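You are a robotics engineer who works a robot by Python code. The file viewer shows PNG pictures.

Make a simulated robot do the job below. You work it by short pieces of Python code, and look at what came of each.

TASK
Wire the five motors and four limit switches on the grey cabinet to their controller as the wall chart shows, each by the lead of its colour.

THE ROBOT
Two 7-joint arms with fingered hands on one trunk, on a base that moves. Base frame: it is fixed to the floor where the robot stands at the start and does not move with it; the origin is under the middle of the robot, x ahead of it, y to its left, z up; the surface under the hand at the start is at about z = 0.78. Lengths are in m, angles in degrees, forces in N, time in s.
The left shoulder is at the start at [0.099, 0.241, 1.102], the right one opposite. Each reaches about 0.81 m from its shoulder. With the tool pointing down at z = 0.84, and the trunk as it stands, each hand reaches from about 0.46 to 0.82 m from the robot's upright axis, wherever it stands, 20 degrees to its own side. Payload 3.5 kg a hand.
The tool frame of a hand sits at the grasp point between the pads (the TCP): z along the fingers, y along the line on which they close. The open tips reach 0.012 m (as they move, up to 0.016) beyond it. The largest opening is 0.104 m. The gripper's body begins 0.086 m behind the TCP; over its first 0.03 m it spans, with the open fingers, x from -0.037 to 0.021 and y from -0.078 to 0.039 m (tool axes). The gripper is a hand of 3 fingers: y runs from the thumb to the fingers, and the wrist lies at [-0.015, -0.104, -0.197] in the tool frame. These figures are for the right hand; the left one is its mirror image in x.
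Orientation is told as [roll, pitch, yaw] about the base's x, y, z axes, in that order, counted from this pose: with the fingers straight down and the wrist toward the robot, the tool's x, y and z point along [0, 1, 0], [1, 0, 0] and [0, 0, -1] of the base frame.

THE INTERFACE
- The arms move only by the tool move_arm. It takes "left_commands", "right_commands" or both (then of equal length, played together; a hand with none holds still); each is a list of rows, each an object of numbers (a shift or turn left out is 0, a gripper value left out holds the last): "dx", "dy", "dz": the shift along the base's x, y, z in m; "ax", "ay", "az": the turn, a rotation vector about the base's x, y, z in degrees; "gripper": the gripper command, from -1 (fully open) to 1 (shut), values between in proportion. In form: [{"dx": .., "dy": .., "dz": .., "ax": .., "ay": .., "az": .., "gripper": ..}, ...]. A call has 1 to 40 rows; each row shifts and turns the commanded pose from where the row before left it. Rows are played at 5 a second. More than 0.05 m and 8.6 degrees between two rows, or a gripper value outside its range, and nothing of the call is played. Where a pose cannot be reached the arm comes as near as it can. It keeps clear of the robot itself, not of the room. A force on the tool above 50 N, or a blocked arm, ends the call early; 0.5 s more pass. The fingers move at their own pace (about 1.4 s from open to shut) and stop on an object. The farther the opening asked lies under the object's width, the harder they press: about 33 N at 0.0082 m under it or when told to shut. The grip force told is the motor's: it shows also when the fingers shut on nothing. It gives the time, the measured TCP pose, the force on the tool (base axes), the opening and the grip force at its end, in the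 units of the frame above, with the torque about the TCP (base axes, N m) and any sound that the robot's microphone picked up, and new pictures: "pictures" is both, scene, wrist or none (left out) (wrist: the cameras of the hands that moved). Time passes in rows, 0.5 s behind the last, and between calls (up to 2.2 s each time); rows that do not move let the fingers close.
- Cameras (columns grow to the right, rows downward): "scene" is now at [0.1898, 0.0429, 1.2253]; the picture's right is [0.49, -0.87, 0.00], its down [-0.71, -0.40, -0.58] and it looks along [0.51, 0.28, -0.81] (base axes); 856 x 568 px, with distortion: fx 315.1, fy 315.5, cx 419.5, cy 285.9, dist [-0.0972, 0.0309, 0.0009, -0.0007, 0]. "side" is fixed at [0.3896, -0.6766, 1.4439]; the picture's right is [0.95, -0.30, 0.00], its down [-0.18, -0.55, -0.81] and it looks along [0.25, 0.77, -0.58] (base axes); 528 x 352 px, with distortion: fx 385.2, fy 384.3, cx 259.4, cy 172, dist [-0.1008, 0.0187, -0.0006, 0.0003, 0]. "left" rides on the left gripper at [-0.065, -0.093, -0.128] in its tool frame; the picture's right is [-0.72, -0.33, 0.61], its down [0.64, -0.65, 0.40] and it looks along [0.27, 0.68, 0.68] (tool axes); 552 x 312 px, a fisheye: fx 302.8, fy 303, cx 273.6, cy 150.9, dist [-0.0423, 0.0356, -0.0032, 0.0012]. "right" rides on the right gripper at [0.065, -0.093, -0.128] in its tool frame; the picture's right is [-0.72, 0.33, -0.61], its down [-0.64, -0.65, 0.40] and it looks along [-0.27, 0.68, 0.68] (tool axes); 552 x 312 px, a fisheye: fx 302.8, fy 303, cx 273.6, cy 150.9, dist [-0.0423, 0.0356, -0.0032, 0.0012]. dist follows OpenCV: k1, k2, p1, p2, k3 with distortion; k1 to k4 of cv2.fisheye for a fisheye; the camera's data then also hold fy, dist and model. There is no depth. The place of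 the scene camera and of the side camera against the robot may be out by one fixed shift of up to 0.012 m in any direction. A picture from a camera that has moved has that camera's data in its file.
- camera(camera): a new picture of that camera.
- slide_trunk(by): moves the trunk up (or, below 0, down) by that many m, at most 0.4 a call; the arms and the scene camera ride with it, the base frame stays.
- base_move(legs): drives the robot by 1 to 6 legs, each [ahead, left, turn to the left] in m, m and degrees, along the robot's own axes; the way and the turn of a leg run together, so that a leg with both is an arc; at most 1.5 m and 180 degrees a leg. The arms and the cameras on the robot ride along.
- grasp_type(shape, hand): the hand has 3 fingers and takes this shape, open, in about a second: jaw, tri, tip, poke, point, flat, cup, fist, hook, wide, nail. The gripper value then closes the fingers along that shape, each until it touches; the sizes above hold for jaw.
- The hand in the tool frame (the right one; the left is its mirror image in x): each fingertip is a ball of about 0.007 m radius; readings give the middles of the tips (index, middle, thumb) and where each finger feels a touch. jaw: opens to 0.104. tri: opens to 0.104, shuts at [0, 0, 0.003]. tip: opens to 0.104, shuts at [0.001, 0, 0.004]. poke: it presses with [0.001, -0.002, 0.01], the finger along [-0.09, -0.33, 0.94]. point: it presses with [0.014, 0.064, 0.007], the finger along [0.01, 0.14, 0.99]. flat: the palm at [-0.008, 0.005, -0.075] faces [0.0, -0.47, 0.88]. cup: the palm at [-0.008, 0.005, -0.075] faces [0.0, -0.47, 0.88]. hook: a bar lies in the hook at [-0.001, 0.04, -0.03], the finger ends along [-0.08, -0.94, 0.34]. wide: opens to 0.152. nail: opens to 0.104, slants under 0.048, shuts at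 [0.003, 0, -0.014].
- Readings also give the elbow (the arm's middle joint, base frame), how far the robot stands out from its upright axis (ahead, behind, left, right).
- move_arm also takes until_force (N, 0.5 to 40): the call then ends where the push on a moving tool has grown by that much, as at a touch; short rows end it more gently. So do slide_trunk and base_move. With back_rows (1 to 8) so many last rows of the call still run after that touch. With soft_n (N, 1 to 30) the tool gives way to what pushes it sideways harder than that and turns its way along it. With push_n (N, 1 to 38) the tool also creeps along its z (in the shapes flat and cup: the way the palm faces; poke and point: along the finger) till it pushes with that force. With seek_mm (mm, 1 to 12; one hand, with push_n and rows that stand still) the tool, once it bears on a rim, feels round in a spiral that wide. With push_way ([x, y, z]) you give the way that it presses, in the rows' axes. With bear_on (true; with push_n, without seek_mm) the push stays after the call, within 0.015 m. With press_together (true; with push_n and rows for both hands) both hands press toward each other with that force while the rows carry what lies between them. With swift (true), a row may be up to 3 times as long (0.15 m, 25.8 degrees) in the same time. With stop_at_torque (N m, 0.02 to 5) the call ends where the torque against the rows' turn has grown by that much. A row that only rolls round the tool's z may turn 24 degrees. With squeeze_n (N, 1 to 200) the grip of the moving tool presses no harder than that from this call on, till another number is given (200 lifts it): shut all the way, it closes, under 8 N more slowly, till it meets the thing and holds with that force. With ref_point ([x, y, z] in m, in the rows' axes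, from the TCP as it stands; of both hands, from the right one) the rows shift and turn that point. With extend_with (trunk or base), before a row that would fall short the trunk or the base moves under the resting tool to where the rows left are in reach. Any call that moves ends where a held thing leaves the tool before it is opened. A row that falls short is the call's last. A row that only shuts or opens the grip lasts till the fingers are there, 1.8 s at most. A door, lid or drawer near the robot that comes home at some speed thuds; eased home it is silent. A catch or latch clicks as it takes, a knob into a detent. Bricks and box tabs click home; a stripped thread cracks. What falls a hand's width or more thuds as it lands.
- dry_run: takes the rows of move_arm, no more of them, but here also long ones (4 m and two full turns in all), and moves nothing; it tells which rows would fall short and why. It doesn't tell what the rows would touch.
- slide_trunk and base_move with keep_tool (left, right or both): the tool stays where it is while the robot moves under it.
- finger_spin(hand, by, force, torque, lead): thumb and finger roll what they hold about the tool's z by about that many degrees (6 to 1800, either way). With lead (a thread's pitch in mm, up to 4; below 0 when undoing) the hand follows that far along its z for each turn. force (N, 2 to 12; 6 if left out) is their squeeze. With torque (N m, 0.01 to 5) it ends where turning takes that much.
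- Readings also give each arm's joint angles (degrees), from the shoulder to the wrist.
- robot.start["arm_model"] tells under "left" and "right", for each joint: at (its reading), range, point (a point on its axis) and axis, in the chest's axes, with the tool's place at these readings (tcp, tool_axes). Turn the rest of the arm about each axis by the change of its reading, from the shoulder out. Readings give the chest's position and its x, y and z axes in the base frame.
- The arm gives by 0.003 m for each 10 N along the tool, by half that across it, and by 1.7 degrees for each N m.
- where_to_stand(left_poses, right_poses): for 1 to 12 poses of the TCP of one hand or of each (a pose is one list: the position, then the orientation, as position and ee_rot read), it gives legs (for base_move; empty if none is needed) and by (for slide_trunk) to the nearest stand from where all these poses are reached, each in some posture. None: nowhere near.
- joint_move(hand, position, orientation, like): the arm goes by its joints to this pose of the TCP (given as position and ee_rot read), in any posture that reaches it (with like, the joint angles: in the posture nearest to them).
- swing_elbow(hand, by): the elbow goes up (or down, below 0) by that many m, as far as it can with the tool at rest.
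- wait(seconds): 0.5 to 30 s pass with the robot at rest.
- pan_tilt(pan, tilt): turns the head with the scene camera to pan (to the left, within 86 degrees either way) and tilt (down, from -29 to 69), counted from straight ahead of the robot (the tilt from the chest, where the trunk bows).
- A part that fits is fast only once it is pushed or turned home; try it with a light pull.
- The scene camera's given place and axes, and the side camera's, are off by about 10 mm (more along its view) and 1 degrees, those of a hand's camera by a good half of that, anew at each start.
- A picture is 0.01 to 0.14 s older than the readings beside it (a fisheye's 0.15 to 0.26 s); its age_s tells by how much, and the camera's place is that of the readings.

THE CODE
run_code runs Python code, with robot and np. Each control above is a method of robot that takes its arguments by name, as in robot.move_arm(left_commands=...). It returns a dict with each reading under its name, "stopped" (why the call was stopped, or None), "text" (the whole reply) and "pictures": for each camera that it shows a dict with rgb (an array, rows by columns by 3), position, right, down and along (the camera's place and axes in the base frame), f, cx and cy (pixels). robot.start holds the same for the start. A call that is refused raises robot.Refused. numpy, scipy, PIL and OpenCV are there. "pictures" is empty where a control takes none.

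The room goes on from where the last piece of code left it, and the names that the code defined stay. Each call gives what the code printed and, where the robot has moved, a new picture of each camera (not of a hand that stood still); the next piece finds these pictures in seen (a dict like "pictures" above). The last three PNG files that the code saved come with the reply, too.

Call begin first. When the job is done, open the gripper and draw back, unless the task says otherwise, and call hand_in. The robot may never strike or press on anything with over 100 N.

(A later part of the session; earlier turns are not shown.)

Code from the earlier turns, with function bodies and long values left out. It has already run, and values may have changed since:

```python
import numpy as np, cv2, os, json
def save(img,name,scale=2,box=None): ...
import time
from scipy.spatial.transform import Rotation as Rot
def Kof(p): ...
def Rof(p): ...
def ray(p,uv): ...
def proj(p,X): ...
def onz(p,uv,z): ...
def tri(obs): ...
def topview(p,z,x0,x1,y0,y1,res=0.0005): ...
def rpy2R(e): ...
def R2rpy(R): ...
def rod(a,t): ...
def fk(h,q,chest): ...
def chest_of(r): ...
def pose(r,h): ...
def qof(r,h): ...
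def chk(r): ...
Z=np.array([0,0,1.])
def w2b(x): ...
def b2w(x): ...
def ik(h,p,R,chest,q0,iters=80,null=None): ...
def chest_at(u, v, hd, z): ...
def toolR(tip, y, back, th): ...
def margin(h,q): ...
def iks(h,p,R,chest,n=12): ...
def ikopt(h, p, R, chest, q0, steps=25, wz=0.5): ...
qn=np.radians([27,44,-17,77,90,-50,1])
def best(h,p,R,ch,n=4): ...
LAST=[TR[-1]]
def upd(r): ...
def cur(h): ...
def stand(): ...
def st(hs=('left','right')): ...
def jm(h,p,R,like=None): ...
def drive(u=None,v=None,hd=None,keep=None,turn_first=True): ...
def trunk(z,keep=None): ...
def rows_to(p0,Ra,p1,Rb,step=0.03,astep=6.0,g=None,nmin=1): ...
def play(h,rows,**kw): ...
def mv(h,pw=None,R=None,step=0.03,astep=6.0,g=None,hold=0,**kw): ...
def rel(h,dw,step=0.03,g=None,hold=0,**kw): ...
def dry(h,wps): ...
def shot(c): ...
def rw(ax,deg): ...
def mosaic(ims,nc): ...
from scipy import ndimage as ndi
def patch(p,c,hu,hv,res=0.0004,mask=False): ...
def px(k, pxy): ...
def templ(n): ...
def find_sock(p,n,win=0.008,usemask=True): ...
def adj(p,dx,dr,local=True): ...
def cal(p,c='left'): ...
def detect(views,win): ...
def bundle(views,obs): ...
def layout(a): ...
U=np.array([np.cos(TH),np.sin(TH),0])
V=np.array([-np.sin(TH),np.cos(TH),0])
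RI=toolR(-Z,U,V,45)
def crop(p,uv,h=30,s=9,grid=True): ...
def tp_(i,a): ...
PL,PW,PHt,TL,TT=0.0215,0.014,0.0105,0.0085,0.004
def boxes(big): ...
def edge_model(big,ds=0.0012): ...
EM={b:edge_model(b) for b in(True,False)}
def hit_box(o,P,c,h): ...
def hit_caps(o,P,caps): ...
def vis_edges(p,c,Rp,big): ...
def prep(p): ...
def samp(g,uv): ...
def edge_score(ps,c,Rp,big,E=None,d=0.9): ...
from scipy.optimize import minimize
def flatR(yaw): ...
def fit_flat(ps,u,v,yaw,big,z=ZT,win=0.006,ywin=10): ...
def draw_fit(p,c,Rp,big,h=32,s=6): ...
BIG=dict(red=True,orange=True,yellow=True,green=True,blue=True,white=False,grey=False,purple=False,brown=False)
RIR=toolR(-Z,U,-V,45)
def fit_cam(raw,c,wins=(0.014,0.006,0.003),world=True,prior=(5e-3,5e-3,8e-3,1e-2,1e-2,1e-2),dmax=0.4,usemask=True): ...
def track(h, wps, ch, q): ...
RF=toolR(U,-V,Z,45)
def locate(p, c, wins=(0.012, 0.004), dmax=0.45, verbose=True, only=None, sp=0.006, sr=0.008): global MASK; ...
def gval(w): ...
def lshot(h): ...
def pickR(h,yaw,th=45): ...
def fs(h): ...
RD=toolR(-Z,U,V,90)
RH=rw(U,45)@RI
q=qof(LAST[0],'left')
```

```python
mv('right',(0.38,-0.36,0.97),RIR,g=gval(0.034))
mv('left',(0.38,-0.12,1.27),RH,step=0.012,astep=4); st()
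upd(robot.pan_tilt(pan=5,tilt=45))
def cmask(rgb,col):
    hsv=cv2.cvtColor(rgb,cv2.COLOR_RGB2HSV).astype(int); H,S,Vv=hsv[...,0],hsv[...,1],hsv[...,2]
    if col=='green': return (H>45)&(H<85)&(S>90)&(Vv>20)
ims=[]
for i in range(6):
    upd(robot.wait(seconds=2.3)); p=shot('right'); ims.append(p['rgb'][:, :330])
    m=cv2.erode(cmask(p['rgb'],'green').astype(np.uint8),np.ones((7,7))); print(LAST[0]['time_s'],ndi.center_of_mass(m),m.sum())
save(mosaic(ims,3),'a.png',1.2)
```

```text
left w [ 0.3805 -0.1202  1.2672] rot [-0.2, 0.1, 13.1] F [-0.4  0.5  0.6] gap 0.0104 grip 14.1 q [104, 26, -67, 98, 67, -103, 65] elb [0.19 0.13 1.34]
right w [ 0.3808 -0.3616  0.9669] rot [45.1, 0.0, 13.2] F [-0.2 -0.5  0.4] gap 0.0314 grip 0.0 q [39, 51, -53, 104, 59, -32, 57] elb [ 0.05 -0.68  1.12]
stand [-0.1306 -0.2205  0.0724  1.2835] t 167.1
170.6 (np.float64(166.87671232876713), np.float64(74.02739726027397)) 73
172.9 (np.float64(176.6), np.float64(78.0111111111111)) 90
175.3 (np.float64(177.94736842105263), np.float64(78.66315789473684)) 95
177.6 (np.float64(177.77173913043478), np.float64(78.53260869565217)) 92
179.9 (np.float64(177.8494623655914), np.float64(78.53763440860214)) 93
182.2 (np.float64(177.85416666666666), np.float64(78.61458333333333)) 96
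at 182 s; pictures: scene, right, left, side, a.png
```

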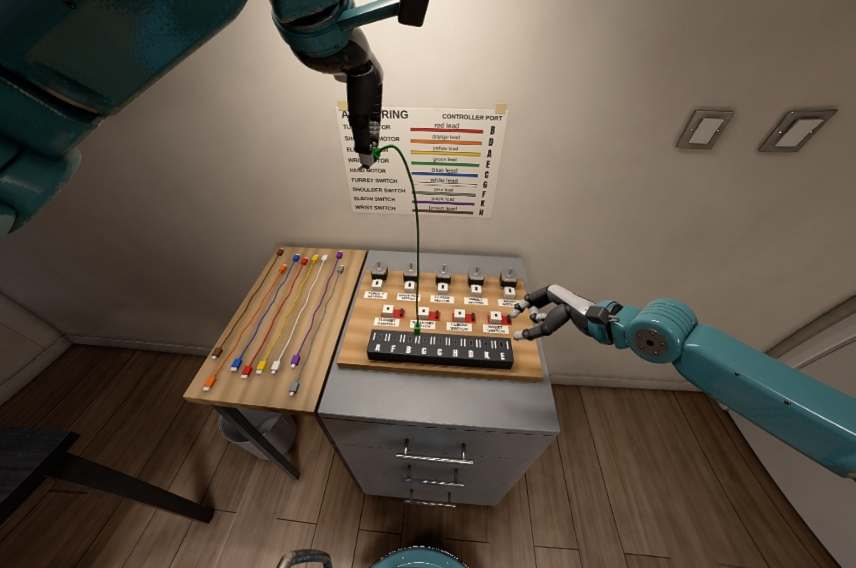

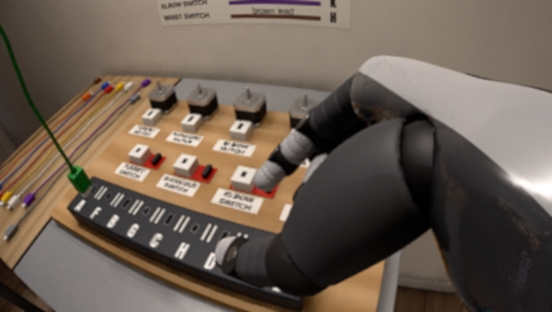

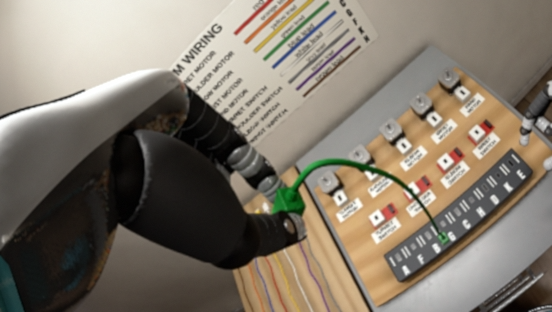

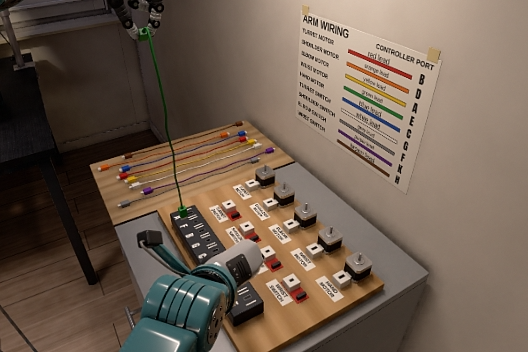

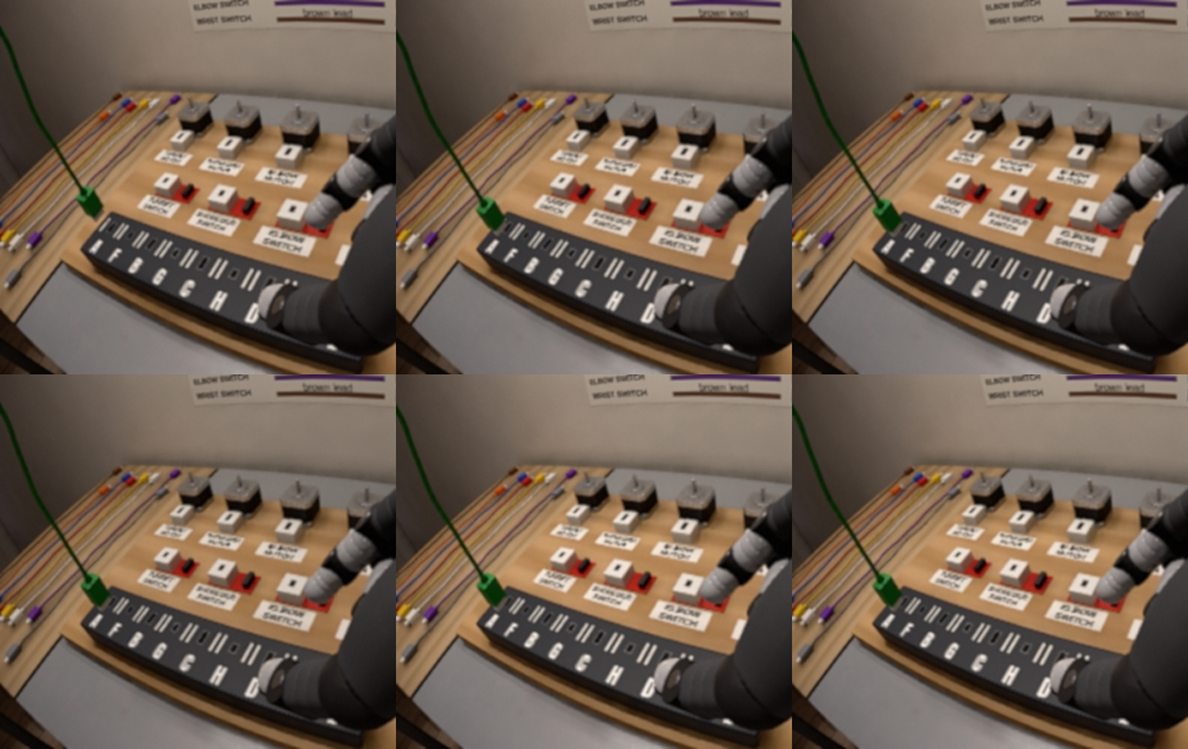

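```python
X,res=tri([(cal(seen['right'],'right'),(78.6,178)),(cal(seen['scene'],'scene'),(417.5,329)),(cal(seen['left'],'left'),(444,237))]); xw=b2w(X); print(xw,res,xw-b2w(cur('left')[0]))
def fit6(ps,c0,Rp0,big,pwin=0.004,awin=12,nstart=300,prior=None,seed=0,top=4):
    rg=np.random.default_rng(seed); cands=[]
    def P(x): return c0+x[:3]*1e-3,Rot.from_rotvec(x[3:]*0.07).as_matrix()@Rp0
    E=[vis_edges(p,c0,Rp0,big) for p in ps]
    pen=(lambda x:0) if prior is None else (lambda x:0.004*(np.sum((x[:3]*1e-3/prior[0])**2)+np.sum((x[3:]*0.07/np.radians(prior[1]))**2)))
    for i in range(nstart):
        x=np.r_[rg.uniform(-1,1,3)*pwin*1e3,rg.uniform(-1,1,3)*np.radians(awin)/0.07] if i else np.zeros(6)
        cands.append((edge_score(ps,*P(x),big,E,2.0)-pen(x),x))
    cands.sort(key=lambda a:-a[0]); res=[]
    for s,x in cands[:top]:
        for d,sc_ in((1.8,1.0),(0.9,0.4)):
            E=[vis_edges(p,*P(x),big) for p in ps]
            o=minimize(lambda x:-edge_score(ps,*P(x),big,E,d)+pen(x),x,method='Nelder-Mead',options=dict(initial_simplex=x+np.r_[np.zeros((1,6)),np.eye(6)*sc_],xatol=0.04,fatol=1e-4,maxfev=400)); x=o.x
        res.append((-o.fun,x))
    res.sort(key=lambda a:-a[0]); c,Rp=P(res[0][1])
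    return c,Rp,[(round(s,3),x.round(1)) for s,x in res]
def plugR(t,w): return np.array([t,w,np.cross(t,w)]).T
RV=plugR(-Z,U)
def ang(Rp,ref=RV): return np.degrees(b2w(Rot.from_matrix(Rp@ref.T).as_rotvec())).round(1)
ps=[]
for off,R in(((0.0,-0.06,0.01),RIR),((0.015,-0.055,0.0),rw(Z,30)@rw(U,20)@RIR)):
    mv('right',xw+off,R,hold=2); ps.append(lshot('right'))
t0=time.time(); c,Rp,res=fit6(ps,X,RV,True,pwin=0.005,awin=20,nstart=600); print(time.time()-t0,b2w(c),ang(Rp),res)
save(mosaic([draw_fit(p,c,Rp,True,36,7) for p in ps],2),'a.png',1)
```

```text
[ 0.386  -0.1772  0.9271] [array([0.5, 0.1]), array([ 0.1, -0.4]), array([0.1, 0.7])] [ 0.0059 -0.0573 -0.3405]
1.0633423328399658 [ 0.3841 -0.1768  0.9286] [ 9.4 -4.4 -1.5] [(np.float64(0.393), array([-1.9, -0. ,  1.5,  2.5, -0.5, -0.4])), (np.float64(0.393), array([-1.9, -0. ,  1.6,  2.5, -0.5, -0.3])), (np.float64(0.368), array([-1.5, -1.8, -0.4, -1.4, -1.1, -0.2])), (np.float64(0.357), array([-1.9, -2.3, -1.1, -2.4, -0.8,  1. ]))]
at 186 s; pictures: scene, right, side, a.png
```

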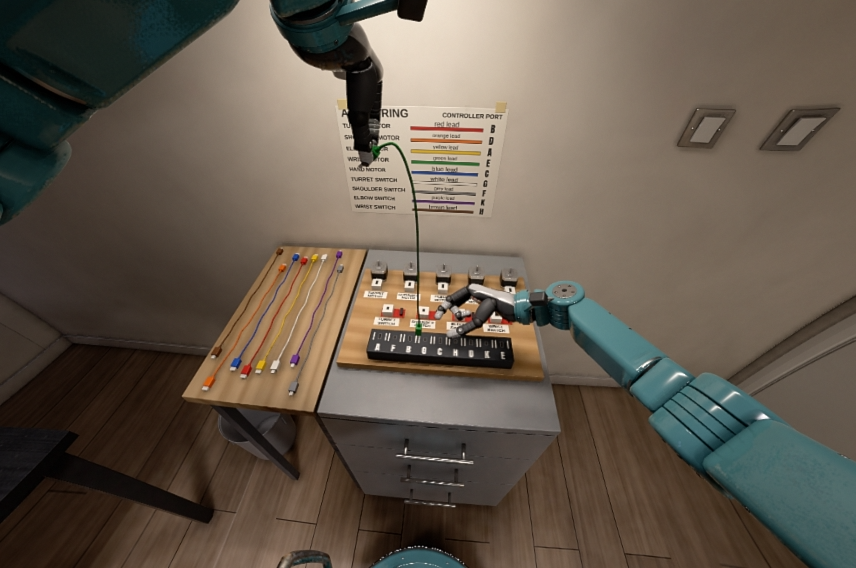

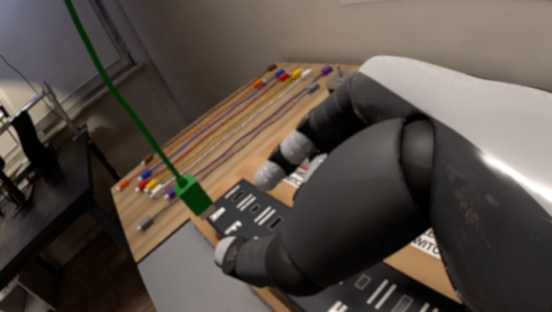

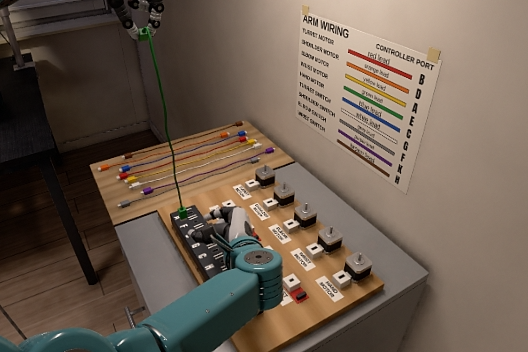

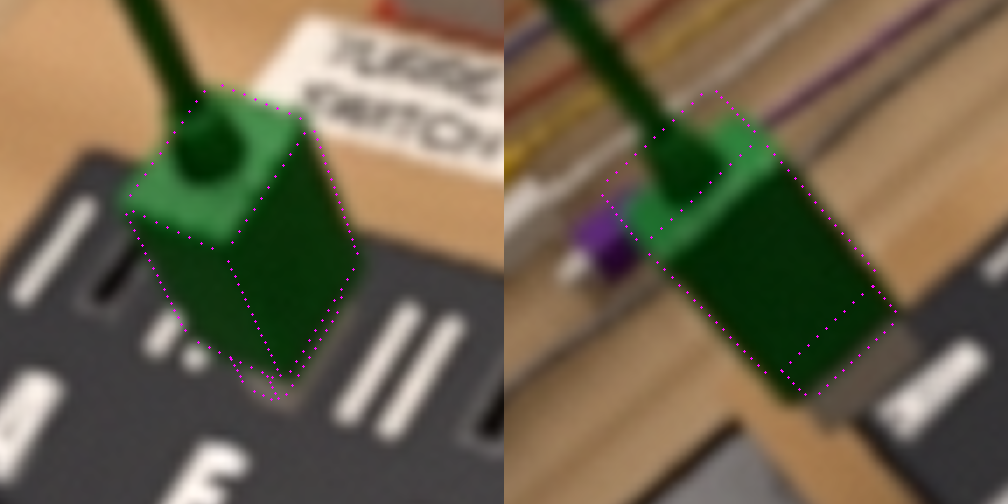

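```python
def sm(x,a,b): return np.clip((x-a)/(b-a),0,1)
def clike(rgb,col):
    hsv=cv2.cvtColor(rgb,cv2.COLOR_RGB2HSV).astype(np.float32); H,S,Vv=hsv[...,0],hsv[...,1],hsv[...,2]
    def hue(c,w): d=np.abs((H-c+90)%180-90); return sm(d,w+5,w)
    if col=='green': return hue(63,18)*sm(S,50,90)
    if col=='blue': return hue(112,12)*sm(S,60,100)
    if col=='purple': return hue(140,14)*sm(S,45,80)
    if col=='red': return hue(0,3)*sm(S,110,150)
    if col=='orange': return hue(9,5)*sm(S,150,190)
    if col=='yellow': return hue(24,5)*sm(S,130,170)
    if col=='brown': return hue(9,6)*sm(S,90,130)*sm(Vv,185,150)
    if col=='white': return sm(S,110,70)*sm(Vv,70,100)
    if col=='grey': return sm(S,110,70)*sm(Vv,200,170)
def face_model(big):
    P=[];N=[];F=[];B=[];k=0
    for bi,(c,h) in enumerate(boxes(big)):
        for a in range(3):
            b1,b2=[i for i in range(3) if i!=a]
            for s in(-1,1):
                for t1 in np.linspace(-1,1,max(2,int(h[b1]/0.001)))*(h[b1]-0.0011):
                    for t2 in np.linspace(-1,1,max(2,int(h[b2]/0.001)))*(h[b2]-0.0011):
                        p=c.copy(); p[a]+=s*h[a]; p[b1]+=t1; p[b2]+=t2; P.append(p);N.append(s*np.eye(3)[a]);F.append(k);B.append(bi)
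                k+=1
    return [np.array(a) for a in(P,N,F,B)]
FM={b:face_model(b) for b in(True,False)}
SR=(np.array([-PL/2-0.004,0,0]),np.array([0.004,0.003,0.003]))   # strain relief
def occl(p,c,Rp,P,o):
    Pw=P@Rp.T+c; bad=hit_box(o,P,*SR)
    if p.get('caps'): bad|=hit_caps(p['position'],Pw,p['caps'])
    uv=proj(p,Pw); Hh,Ww=p['rgb'].shape[:2]; bad|=~((uv[:,0]>3)&(uv[:,0]<Ww-4)&(uv[:,1]>3)&(uv[:,1]<Hh-4))
    if p.get('mask') is not None:
        ij=np.clip(np.round(uv).astype(int),0,[Ww-1,Hh-1]); bad|=p['mask'][ij[:,1],ij[:,0]]>0
    return bad
def vis_edges(p,c,Rp,big):
    P,D,N1,N2,B=EM[big]; o=Rp.T@(p['position']-c); v=o-P; v/=np.linalg.norm(v,axis=1,keepdims=True)
    ok=np.maximum((v*N1).sum(1),(v*N2).sum(1))>0.03; bx=boxes(big)
    ok&=~(hit_box(o,P,*bx[0])&(B==1))&~(hit_box(o,P,*bx[1])&(B==0))&~occl(p,c,Rp,P,o)
    return P[ok],D[ok]
def vis_faces(p,c,Rp,big):
    P,N,F,B=FM[big]; o=Rp.T@(p['position']-c); v=o-P; v/=np.linalg.norm(v,axis=1,keepdims=True); f=(v*N).sum(1)
    bx=boxes(big); ok=(f>0.2)&~(hit_box(o,P,*bx[0])&(B==1))&~(hit_box(o,P,*bx[1])&(B==0))&~occl(p,c,Rp,P,o)
    return P[ok],F[ok],B[ok],f[ok]
def score1(p,c,Rp,col,E,Fv,d):
    P,D=E; Q,F,B,w=Fv
    if len(P)<5: return 0.
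    n=len(P); uv=proj(p,np.r_[P,P+1e-3*D,Q]@Rp.T+c); a=uv[:n]; t=uv[n:2*n]-a; t/=np.linalg.norm(t,axis=1,keepdims=True)+1e-9; nn=np.c_[-t[:,1],t[:,0]]
    g=prep(p); s=samp(g,np.stack([a+d*nn,a-d*nn])); sc_=np.mean((np.sum((s[0]-s[1])**2,1)+0.03**2)**0.3)
    if len(Q)>3:
        q=uv[None,2*n:]; cq=samp(g,q)[0]; cnt=np.maximum(np.bincount(F,minlength=12),1)
        mean=np.stack([np.bincount(F,cq[:,k],12) for k in range(3)],1)/cnt[:,None]
        sc_-=1.5*np.sum(w*np.linalg.norm(cq-mean[F],axis=1))/w.sum()
        if 'L'+col not in p: p['L'+col]=clike(p['rgb'],col).astype(np.float32)
        l=np.clip(samp(p['L'+col],q)[0],0,1); l=np.where(B==0,l,1 if col in('white','grey') else 1-l)
        sc_-=0.5*np.sum(w*(1-l))/w.sum()
    return sc_
def fit6(ps,c0,Rp0,col,pwin=0.004,awin=12,nstart=300,prior=None,top=5,voff=0.0012,seed=0):
    big=BIG[col]; rg=np.random.default_rng(seed); cands=[]; nv=len(ps); ne=2*(nv-1) if voff else 0
    def P(x): return c0+x[:3]*1e-3,Rot.from_rotvec(x[3:6]*0.07).as_matrix()@Rp0
    def off(x,i): return (ps[i]['right']*x[4+2*i]+ps[i]['down']*x[5+2*i])*1e-3 if (i and ne) else 0
    def vis(x): c,Rp=P(x); return [(vis_edges(p,c+off(x,i),Rp,big),vis_faces(p,c+off(x,i),Rp,big)) for i,p in enumerate(ps)]
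    def S(x,VV,d):
        c,Rp=P(x); s=np.mean([score1(p,c+off(x,i),Rp,col,*VV[i],d) for i,p in enumerate(ps)])
        if prior is not None: s-=0.004*prior(c,Rp)
        if ne: s-=0.004*np.sum((x[6:]*1e-3/voff)**2)
        return s
    x0=np.zeros(6+ne); VV=vis(x0)
    for i in range(nstart):
        x=np.r_[rg.uniform(-1,1,3)*pwin*1e3,rg.uniform(-1,1,3)*np.radians(awin)/0.07,np.zeros(ne)] if i else x0
        cands.append((S(x,VV,2.0),x))
    cands.sort(key=lambda a:-a[0]); res=[]
    for s,x in cands[:top]:
        for d,sc_ in((1.8,1.2),(1.2,0.8),(0.9,0.4)):
            VV=vis(x); o=minimize(lambda x:-S(x,VV,d),x,method='Nelder-Mead',options=dict(initial_simplex=x+np.r_[np.zeros((1,len(x))),np.eye(len(x))*sc_],xatol=0.04,fatol=1e-4,maxfev=500,adaptive=True)); x=o.x
        res.append((-o.fun,x))
    res.sort(key=lambda a:-a[0]); x=res[0][1]; c,Rp=P(x)
    return c,Rp,[c+off(x,i) for i in range(nv)],[(round(float(s),3),x.round(1)) for s,x in res]
t0=time.time(); c,Rp,cs,res=fit6(ps,X,RV,'green',pwin=0.005,awin=20,nstart=600); print(time.time()-t0,b2w(c),ang(Rp),res)
for p in ps:
    o=fit6([p],c,Rp,'green',pwin=0.002,awin=8,nstart=100); print(b2w(o[0]),ang(o[1]),o[3][0])
save(mosaic([draw_fit(p,c_,Rp,True,36,7) for p,c_ in zip(ps,cs)],2),'a.png',1)
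```

```text
7.808497667312622 [ 0.3858 -0.1746  0.9253] [ 4.2 -2.4 -2.3] [(0.334, array([-0.8,  2.5, -1.8,  1.2, -0.3, -0.6, -0. ,  2.2])), (0.328, array([-0.6,  2.8, -2.5,  0.9, -0.3, -0.7, -0.4,  2. ])), (0.328, array([-0.7,  2.7, -2.4,  0.9, -0.3, -0.6, -0.4,  2.1])), (0.328, array([-0.8,  2.5, -2.1,  1. , -0.3, -0.7, -0.2,  2. ])), (0.327, array([-0.3,  3.5, -3.3,  0.9, -0.3, -0.6, -1. ,  2. ]))]
[ 0.3872 -0.1726  0.923 ] [ 5.7 -2.4 -1.6] (0.323, array([ 0.9,  2.3, -2.2,  0.4,  0.1,  0.2]))
[ 0.3844 -0.1737  0.9226] [ 2.9 -1.9 -1.4] (0.394, array([-1.5,  0.5, -2.6, -0.4,  0. ,  0.2]))
at 186 s; pictures: a.png
```

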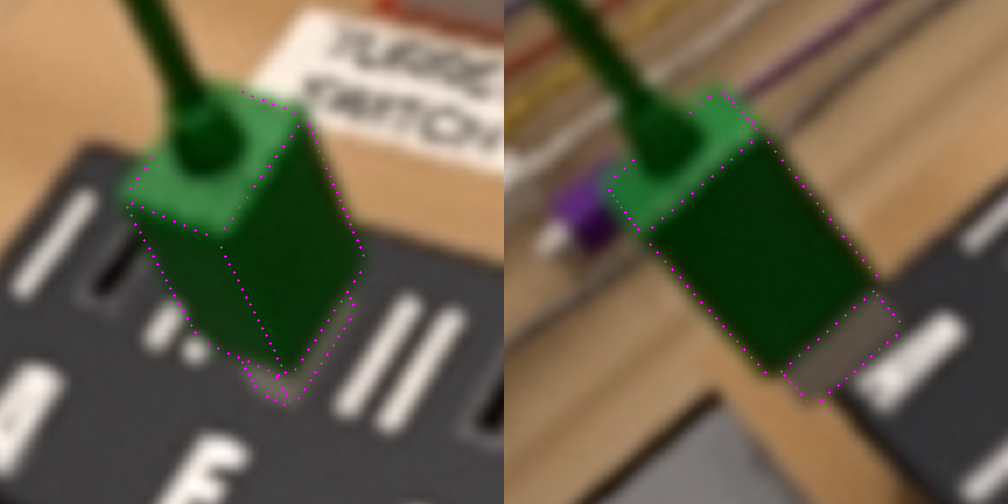

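```python
PL,PHt=0.022,0.011
EM={b:edge_model(b) for b in(True,False)}; FM={b:face_model(b) for b in(True,False)}; SR=(np.array([-PL/2-0.004,0,0]),np.array([0.004,0.003,0.003]))
PINS={'left':np.array([-0.0005,0.001,0.0037]),'right':np.array([0.0005,0.001,0.0037])}
def air_pose(h,c,Rp,th=45,up=0.002):
    t,w=Rp[:,0],Rp[:,1]
    back=np.cross(w,t) if h=='left' else np.cross(t,w)
    R=toolR(t,w,back,th); return c-up*t-R@PINS[h],R
def hand_caps(r,h):
    p,R=pose(r,h); f=np.array(r[h+'_fingertips']); yi,yt=f[0][1],f[2][1]
    loc=[((0,yi-0.001,0.004),(0,yi+0.014,-0.035),0.0078),((0,yt,0.003),(0,yt-0.016,-0.022),0.0088),((0,yt-0.016,-0.022),(0,-0.032,-0.07),0.016),(tuple(f[1]),tuple(f[1]+[0,0.025,0.0]),0.009)]
    return [(p+R@np.array(a),p+R@np.array(b),rr) for a,b,rr in loc]
def hshot(h):
    p=cal(shot(h),h); p['caps']=hand_caps(LAST[0],h); return p
pg,Rg=air_pose('right',c,Rp)
print(b2w(pg),R2rpy(Rg))
side=-Rp[:,2] if Rp[:,2]@V>0 else Rp[:,2]
mv('right',b2w(pg+0.025*side),Rg,hold=2,g=gval(0.030)); p1=hshot('right'); fs('right')
o=fit6([p1],c,Rp,'green',pwin=0.002,awin=5,nstart=100,prior=lambda cc,RR:np.sum(((cc-c)/0.0015)**2)); print(b2w(o[0]),ang(o[1]),o[3][0])
i1=draw_fit(p1,o[0],o[1],True,45,6)
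pg,Rg=air_pose('right',o[0],Rp)
mv('right',b2w(pg),Rg,step=0.008,hold=2); p2=hshot('right'); fs('right')
o2=fit6([p2],o[0],Rp,'green',pwin=0.002,awin=5,nstart=100,prior=lambda cc,RR:np.sum(((cc-o[0])/0.0015)**2)); print(b2w(o2[0]),ang(o2[1]),o2[3][0])
tp,tR=cur('right'); print('in tool',tR.T@(o2[0]-0.002*Rp[:,0]-tp))
save(np.hstack([i1,draw_fit(p2,o2[0],o2[1],True,45,6)]),'a.png',1)
```

```text
[ 0.3845 -0.1778  0.9293] [49.2605 -2.3082 10.8016]
right p [ 0.3845 -0.2023  0.9271] F [ 0.2 -0.2 -0. ] gap 0.0289 grip 0.0 tips [0.0014, 0.0226, 0.0037] [0.0004, -0.0227, 0.0036] touch None
[ 0.3866 -0.178   0.9236] [ 4.6 -3.3  1.5] (0.341, array([ 1.6, -3.1, -1.7,  0.1, -0.2,  0.9]))
right p [ 0.3853 -0.1824  0.9281] F [-0.1  0.1  0.2] gap 0.0289 grip 0.0 tips [0.0014, 0.0226, 0.0037] [0.0004, -0.0227, 0.0036] touch None
[ 0.387  -0.1803  0.9238] [ 6.1 -8.3 -0.1] (0.298, array([ 1. , -2.1,  0.2,  0.8, -1.4,  0.5]))
in tool [-0.0005  0.0015  0.0031]
at 189 s; pictures: scene, right, side, a.png
```

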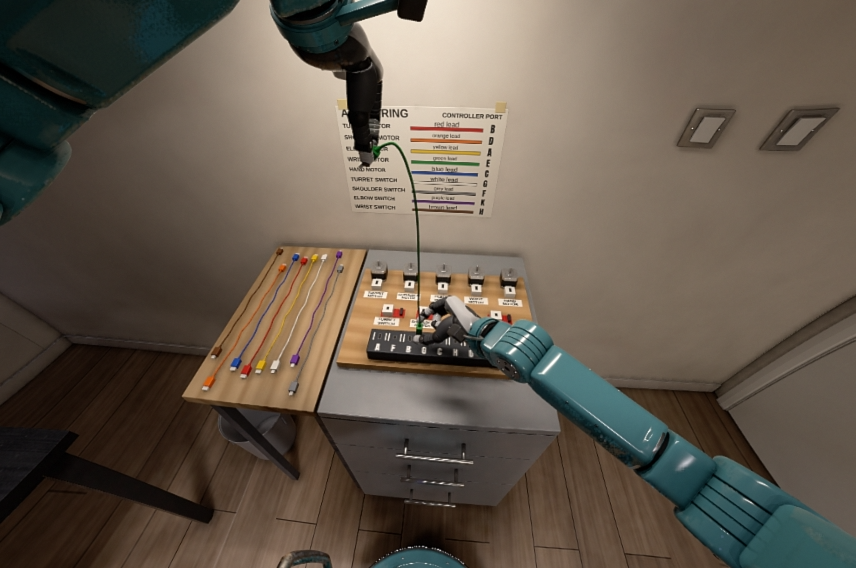

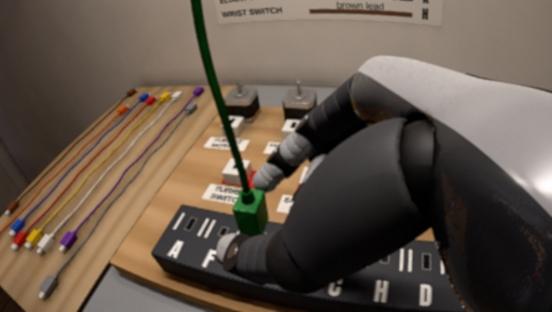

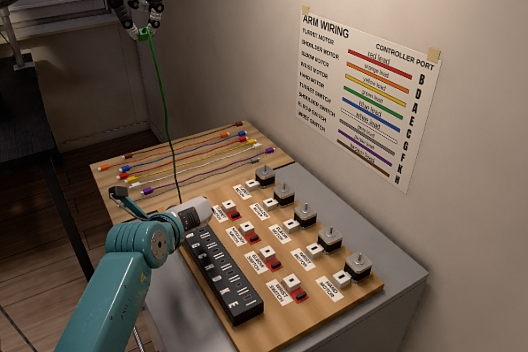

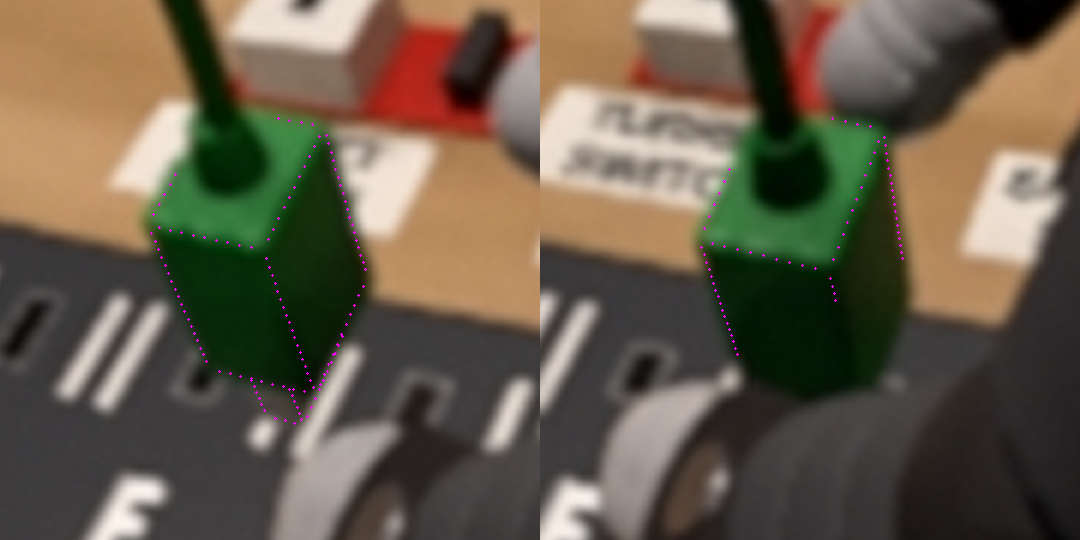

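```python
play('right',[{'gripper':1.0},{'dx':0.},{'dx':0.}],squeeze_n=8); fs('right')
play('right',[{'gripper':1.0},{'dx':0.},{'dx':0.}],squeeze_n=30); fs('right')
p3=hshot('right')
def both(pl=None,Rl=None,pr=None,Rr=None,step=0.02,astep=5,hold=0,**kw):
    out={};n=1
    for h,pw,R in(('left',pl,Rl),('right',pr,Rr)):
        p0,Ra=cur(h); p1=p0 if pw is None else w2b(pw); Rb=Ra if R is None else R; out[h]=(p0,Ra,p1,Rb); n=max(n,len(rows_to(p0,Ra,p1,Rb,step,astep)))
    L=rows_to(*out['left'],step,astep,nmin=n)+[{'dx':0.}]*hold; Rw=rows_to(*out['right'],step,astep,nmin=n)+[{'dx':0.}]*hold
    for i in range(0,len(L),40):
        r=upd(robot.move_arm(left_commands=L[i:i+40],right_commands=Rw[i:i+40],**kw))
        if r['stopped']: break
    for h in out:
        p,Rn=cur(h); e=np.linalg.norm(p-out[h][2]); a=np.degrees(Rot.from_matrix(Rn@out[h][3].T).magnitude())
        if e>0.005 or a>2: print('!!',h,'off by',b2w(p-out[h][2]),round(a,1))
    return r
both((0.36,-0.12,1.14),RH,(0.36,-0.30,1.02),RIR)
both((0.34,-0.14,1.08),RI,(0.34,-0.30,1.08),RIR,hold=3); fs('left'); fs('right'); st()
upd(robot.pan_tilt(pan=0,tilt=40))
save(np.hstack([p3['rgb'][140:290,180:340],shot('right')['rgb'][140:290,180:340],shot('left')['rgb'][140:290,200:360]]),'a.png',3.3)
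```

```text
right p [ 0.3852 -0.1823  0.9281] F [-0.1  0.   0.2] gap 0.0102 grip 8.2 tips [0.0004, 0.011, 0.0045] [0.0004, -0.0142, 0.0025] touch [[0.0011, 0.0065, 0.0038], None, [0.0002, -0.0082, 0.0032]]
right p [ 0.3852 -0.1822  0.9282] F [ 0.2 -0.2  0. ] gap 0.0068 grip 29.6 tips [0.0014, 0.0101, 0.004] [0.0001, -0.0129, 0.0025] touch [[0.0009, 0.0056, 0.0041], None, [0.0, -0.0079, 0.0031]]
left p [ 0.3403 -0.1421  1.0788] F [-0.1 -0.2  0.1] gap 0.0108 grip 13.7 tips [-0.001, 0.0127, 0.0042] [-0.0002, -0.0127, 0.0029] touch [[-0.0009, 0.0082, 0.0033], None, [-0.0005, -0.0074, 0.0033]]
right p [ 0.3413 -0.3005  1.0811] F [-0.1 -0.2 -0. ] gap 0.0066 grip 30.3 tips [0.0014, 0.0101, 0.004] [0.0009, -0.0125, 0.0019] touch [[0.0011, 0.0069, 0.0033], None, [0.0014, -0.0081, 0.0028]]
left w [ 0.3403 -0.1421  1.0788] rot [-45.1, 0.0, 13.1] F [-0.1  0.4 -0.2] gap 0.0108 grip 13.7 q [61, 53, -65, 124, 48, -47, 89] elb [0.09 0.25 1.18]
right w [ 0.3413 -0.3005  1.0811] rot [44.7, 0.2, 13.0] F [ 0.   0.  -0.1] gap 0.0066 grip 30.3 q [45, 47, -45, 124, 49, -58, 78] elb [ 0.08 -0.66  1.12]
stand [-0.1306 -0.2205  0.0724  1.2796] t 197.0
at 198 s; pictures: scene, right, left, side, a.png
```

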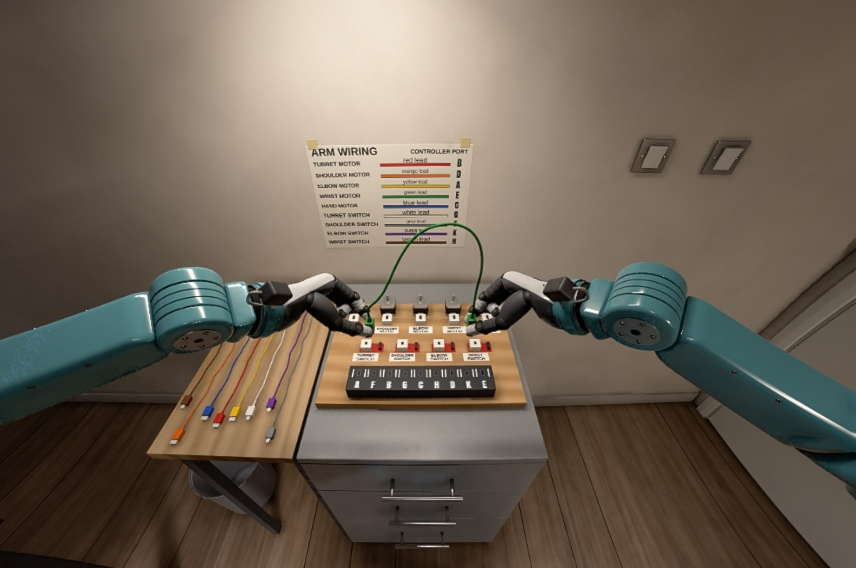

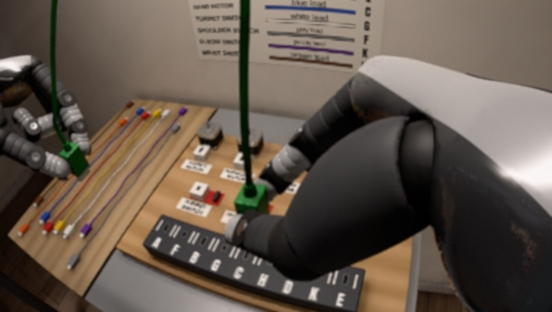

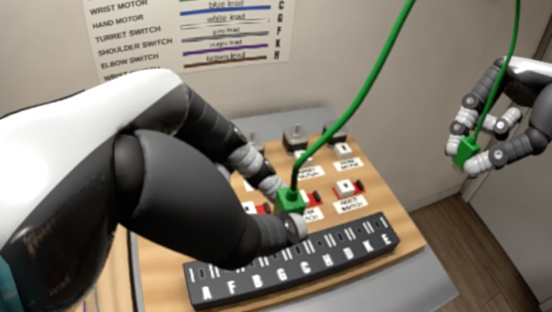

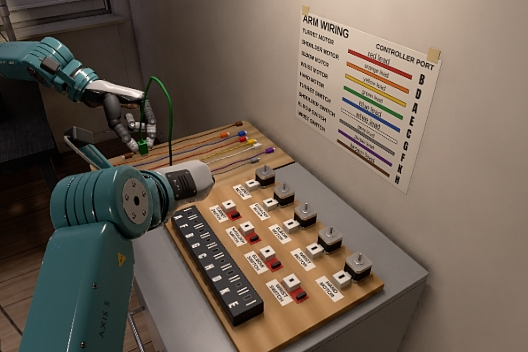

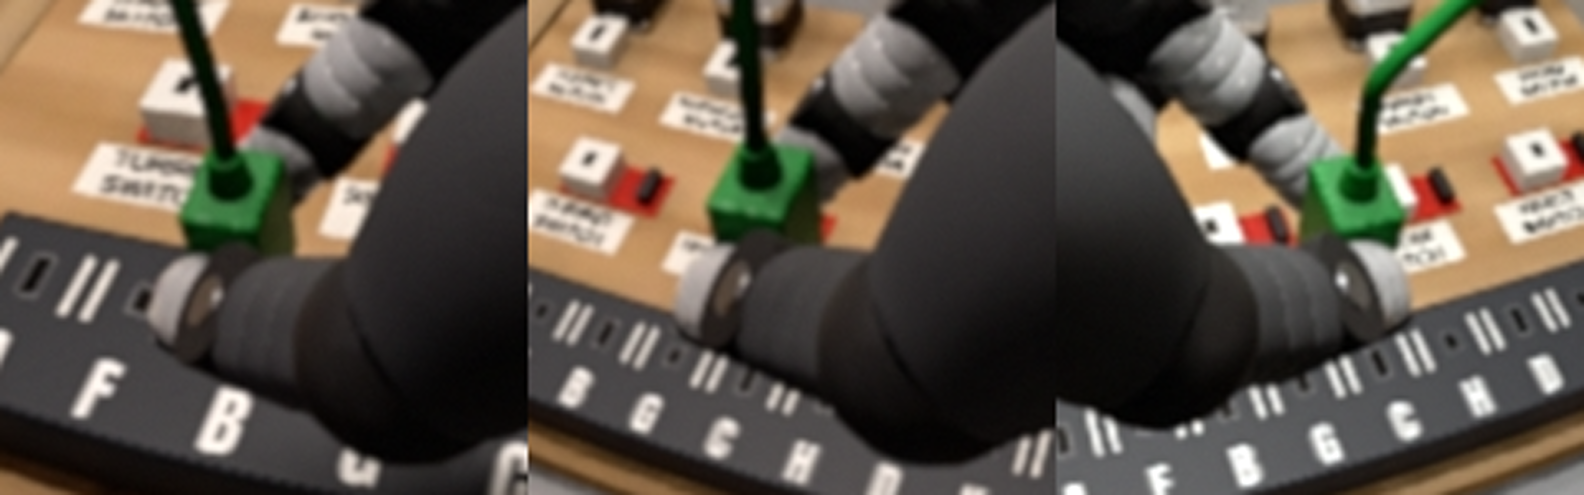

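```python
OTH={'left':'right','right':'left'}
def nominal_inhand(h,th=45,lat=0.0):
    R=toolR(-Z,U,V if h=='left' else -V,th); back=V if h=='left' else -V
    return PINS[h]+R.T@(-0.002*Z-lat*back),R.T@RV
IH={'left':nominal_inhand('left',45,0.003),'right':nominal_inhand('right')}
def rigid(p,Rw_,t):  # express a picture in another frame: x' = Rw_ x + t
    q=dict(p); q['position']=Rw_@p['position']+t; q['right'],q['down'],q['along']=(Rw_@Rof(p)).T
    if p.get('caps'): q['caps']=[(Rw_@a+t,Rw_@b+t,r) for a,b,r in p['caps']]
    return q
def in_tool(p,h):
    tp,tR=pose(p['rd'],h); return rigid(p,tR.T,-tR.T@tp)
def ashot(c):
    p=cal(shot(c),c); p['caps']=hand_caps(LAST[0],'left')+hand_caps(LAST[0],'right'); return p
def fit_inhand(h,col,pics,awin=10,pwin=0.003):
    ps=[in_tool(p,h) for p in pics]; c0,Rp0=IH[h]
    f=np.array(pics[0]['rd'][h+'_fingertips']); ym=(f[0][1]+f[2][1])/2
    c,Rp,cs,res=fit6(ps,c0,Rp0,col,pwin=pwin,awin=awin,nstart=300,top=4,voff=0.0015,prior=lambda cc,RR:((cc[1]-ym)/0.001)**2)
    IH[h]=(c,Rp); Rn=RI if h=='left' else RIR
    print(h,'in hand: centre (uvz mm from TCP)',(b2w(Rn@c)*1000).round(1),'angles',ang(Rn@Rp),'tip',(b2w(Rn@(c+Rp[:,0]*(PL/2+TL)))*1000).round(1),[r_[0] for r_ in res],res[0][1][6:])
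    return [draw_fit(p,c_,Rp,BIG[col],28,6) for p,c_ in zip(ps,cs)]
both((0.37,-0.18,1.06),RI,(0.35,-0.27,1.00),RIR,hold=3); A=[ashot('left'),ashot('right')]
both((0.35,-0.18,1.00),RI,(0.37,-0.27,1.06),RIR,hold=3); B=[ashot('right'),ashot('left')]
ims=fit_inhand('left','green',A)+fit_inhand('right','green',B)
save(mosaic(ims,4),'a.png',1)
```

```text
left in hand: centre (uvz mm from TCP) [ 0.9 -7.1 -4.2] angles [ 4.5 -1.2  2.2] tip [  1.3  -5.6 -23.6] [0.205, 0.205, 0.195, 0.184] [-1.3 -0.9]
right in hand: centre (uvz mm from TCP) [-1.8 -2.4 -5.7] angles [10.2 -6.4 23. ] tip [ -0.4   1.4 -24.7] [0.131, 0.092, 0.069, 0.053] [ 0.8 -1.3]
at 202 s; pictures: scene, right, left, side, a.png
```

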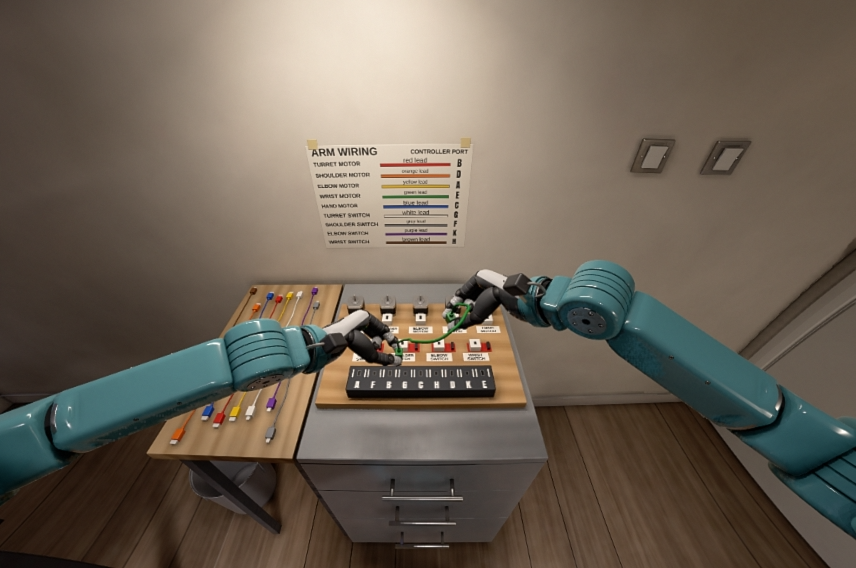

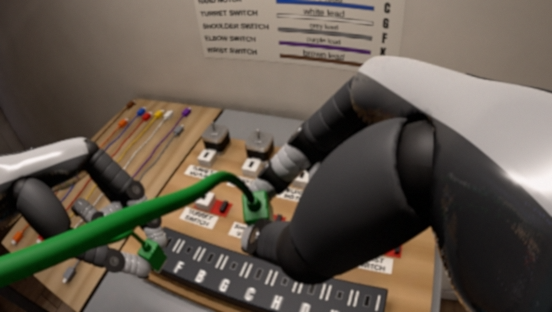

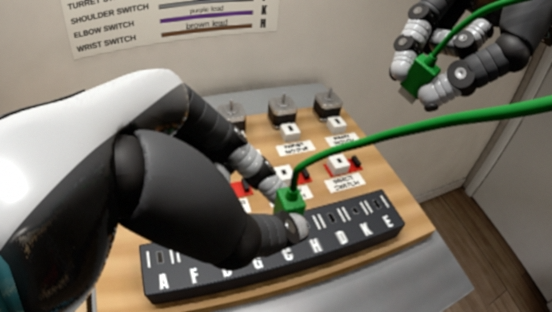

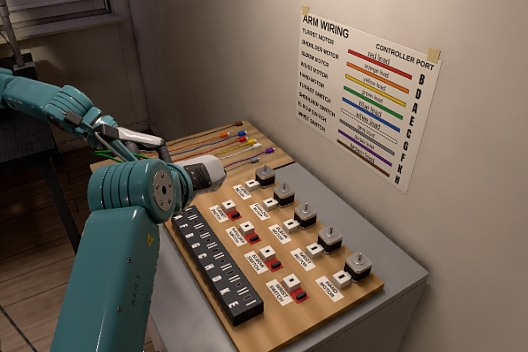

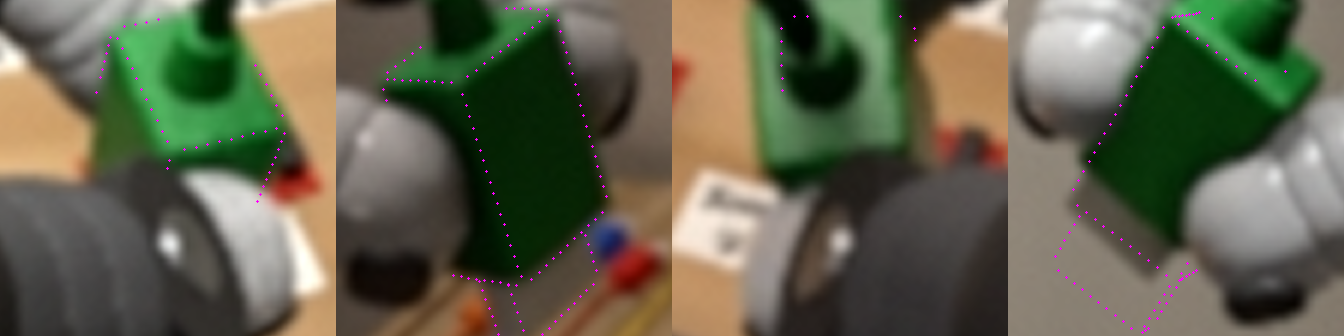

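```python
fs('right'); fs('left')
def cr(p,X,h=45,s=5): return crop(p,proj(p,X)[0],h,s)[0]
XA=pose(A[0]['rd'],'right')[0]; XB=pose(B[0]['rd'],'right')[0]
sc_=ashot('scene')
save(mosaic([cr(A[1],XA),cr(A[0],XA),cr(B[0],XB),cr(B[1],XB),cr(sc_,XB,25,9),cr(ashot('left'),XB)],3),'a.png',1)
```

```text
right p [ 0.3722 -0.2684  1.0606] F [0.  0.2 0.2] gap 0.0066 grip 30.3 tips [0.0015, 0.0086, 0.0044] [-0.0069, -0.0123, 0.0015] touch [[0.0002, 0.0059, 0.0028], None, [-0.0048, -0.0081, 0.0021]]
left p [ 0.3493 -0.1824  1.0002] F [-0.  -0.1 -0.1] gap 0.0108 grip 13.7 tips [-0.001, 0.0127, 0.0042] [-0.0016, -0.0119, 0.0031] touch [[-0.0009, 0.0081, 0.0035], None, [-0.0008, -0.0075, 0.0024]]
at 204 s; pictures: a.png
```

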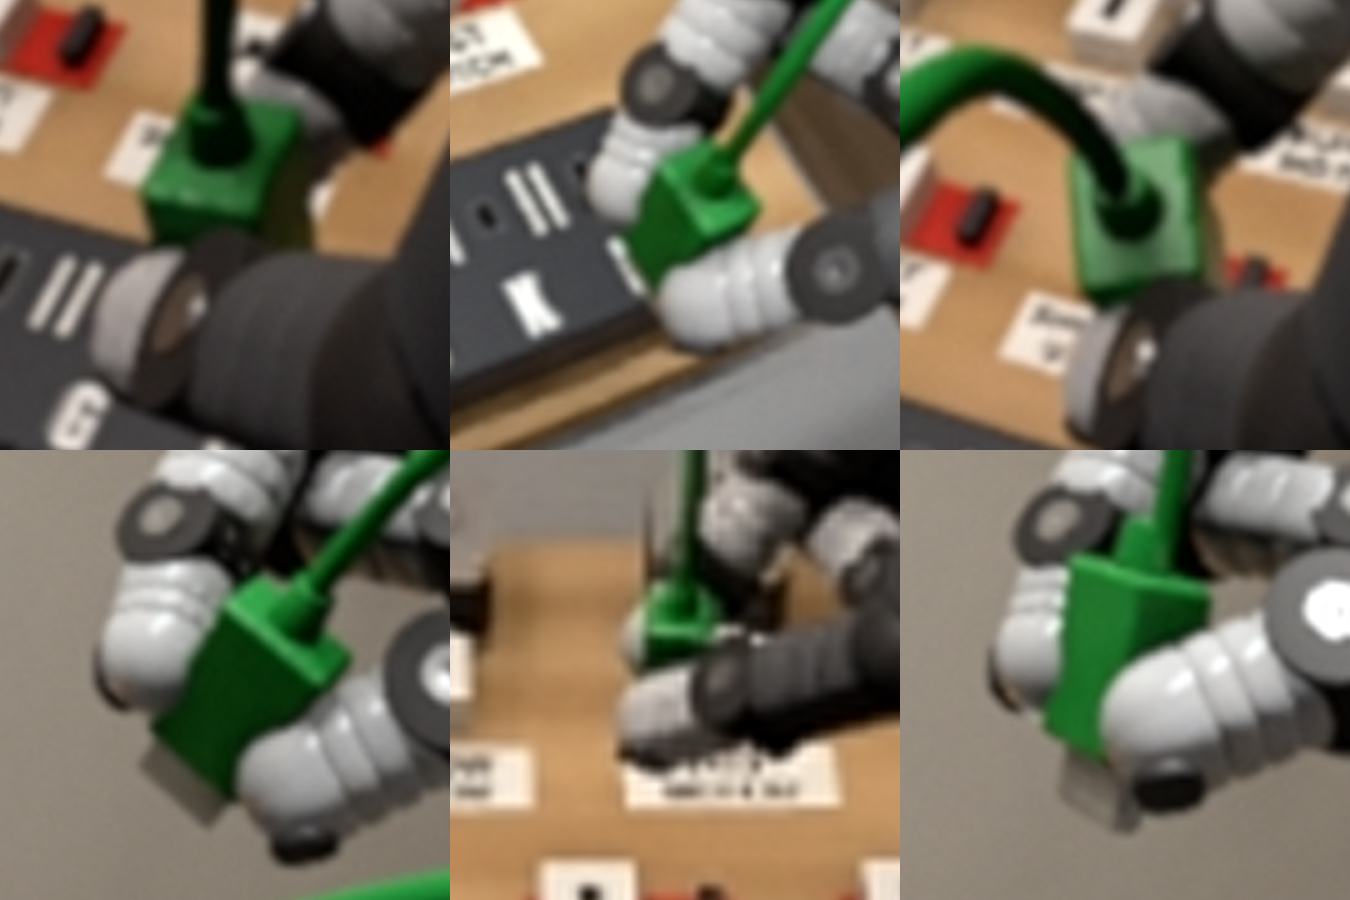

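```python
play('right',[{'gripper':1.0},{'dx':0.},{'dx':0.}],squeeze_n=12); fs('right')
upd(robot.wait(seconds=2)); fs('right')
XB=cur('right')[0]
save(mosaic([cr(ashot('right'),XB),cr(ashot('left'),XB),cr(ashot('scene'),XB,25,9)],3),'a.png',1)
```

```text
right p [ 0.3722 -0.2684  1.0605] F [-0.2 -0.3 -0.1] gap 0.0073 grip 12.3 tips [0.0016, 0.0086, 0.0039] [-0.0022, -0.0155, 0.0033] touch [[0.0001, 0.0046, 0.0048], None, [-0.0008, -0.01, 0.0027]]
right p [ 0.3721 -0.2685  1.0605] F [ 0.  -0.1 -0.1] gap 0.0081 grip 12.2 tips [0.0005, 0.01, 0.0038] [0.0009, -0.0146, 0.0025] touch [[0.0014, 0.0067, 0.0034], None, [0.001, -0.0091, 0.0035]]
at 210 s; pictures: scene, side, a.png
```

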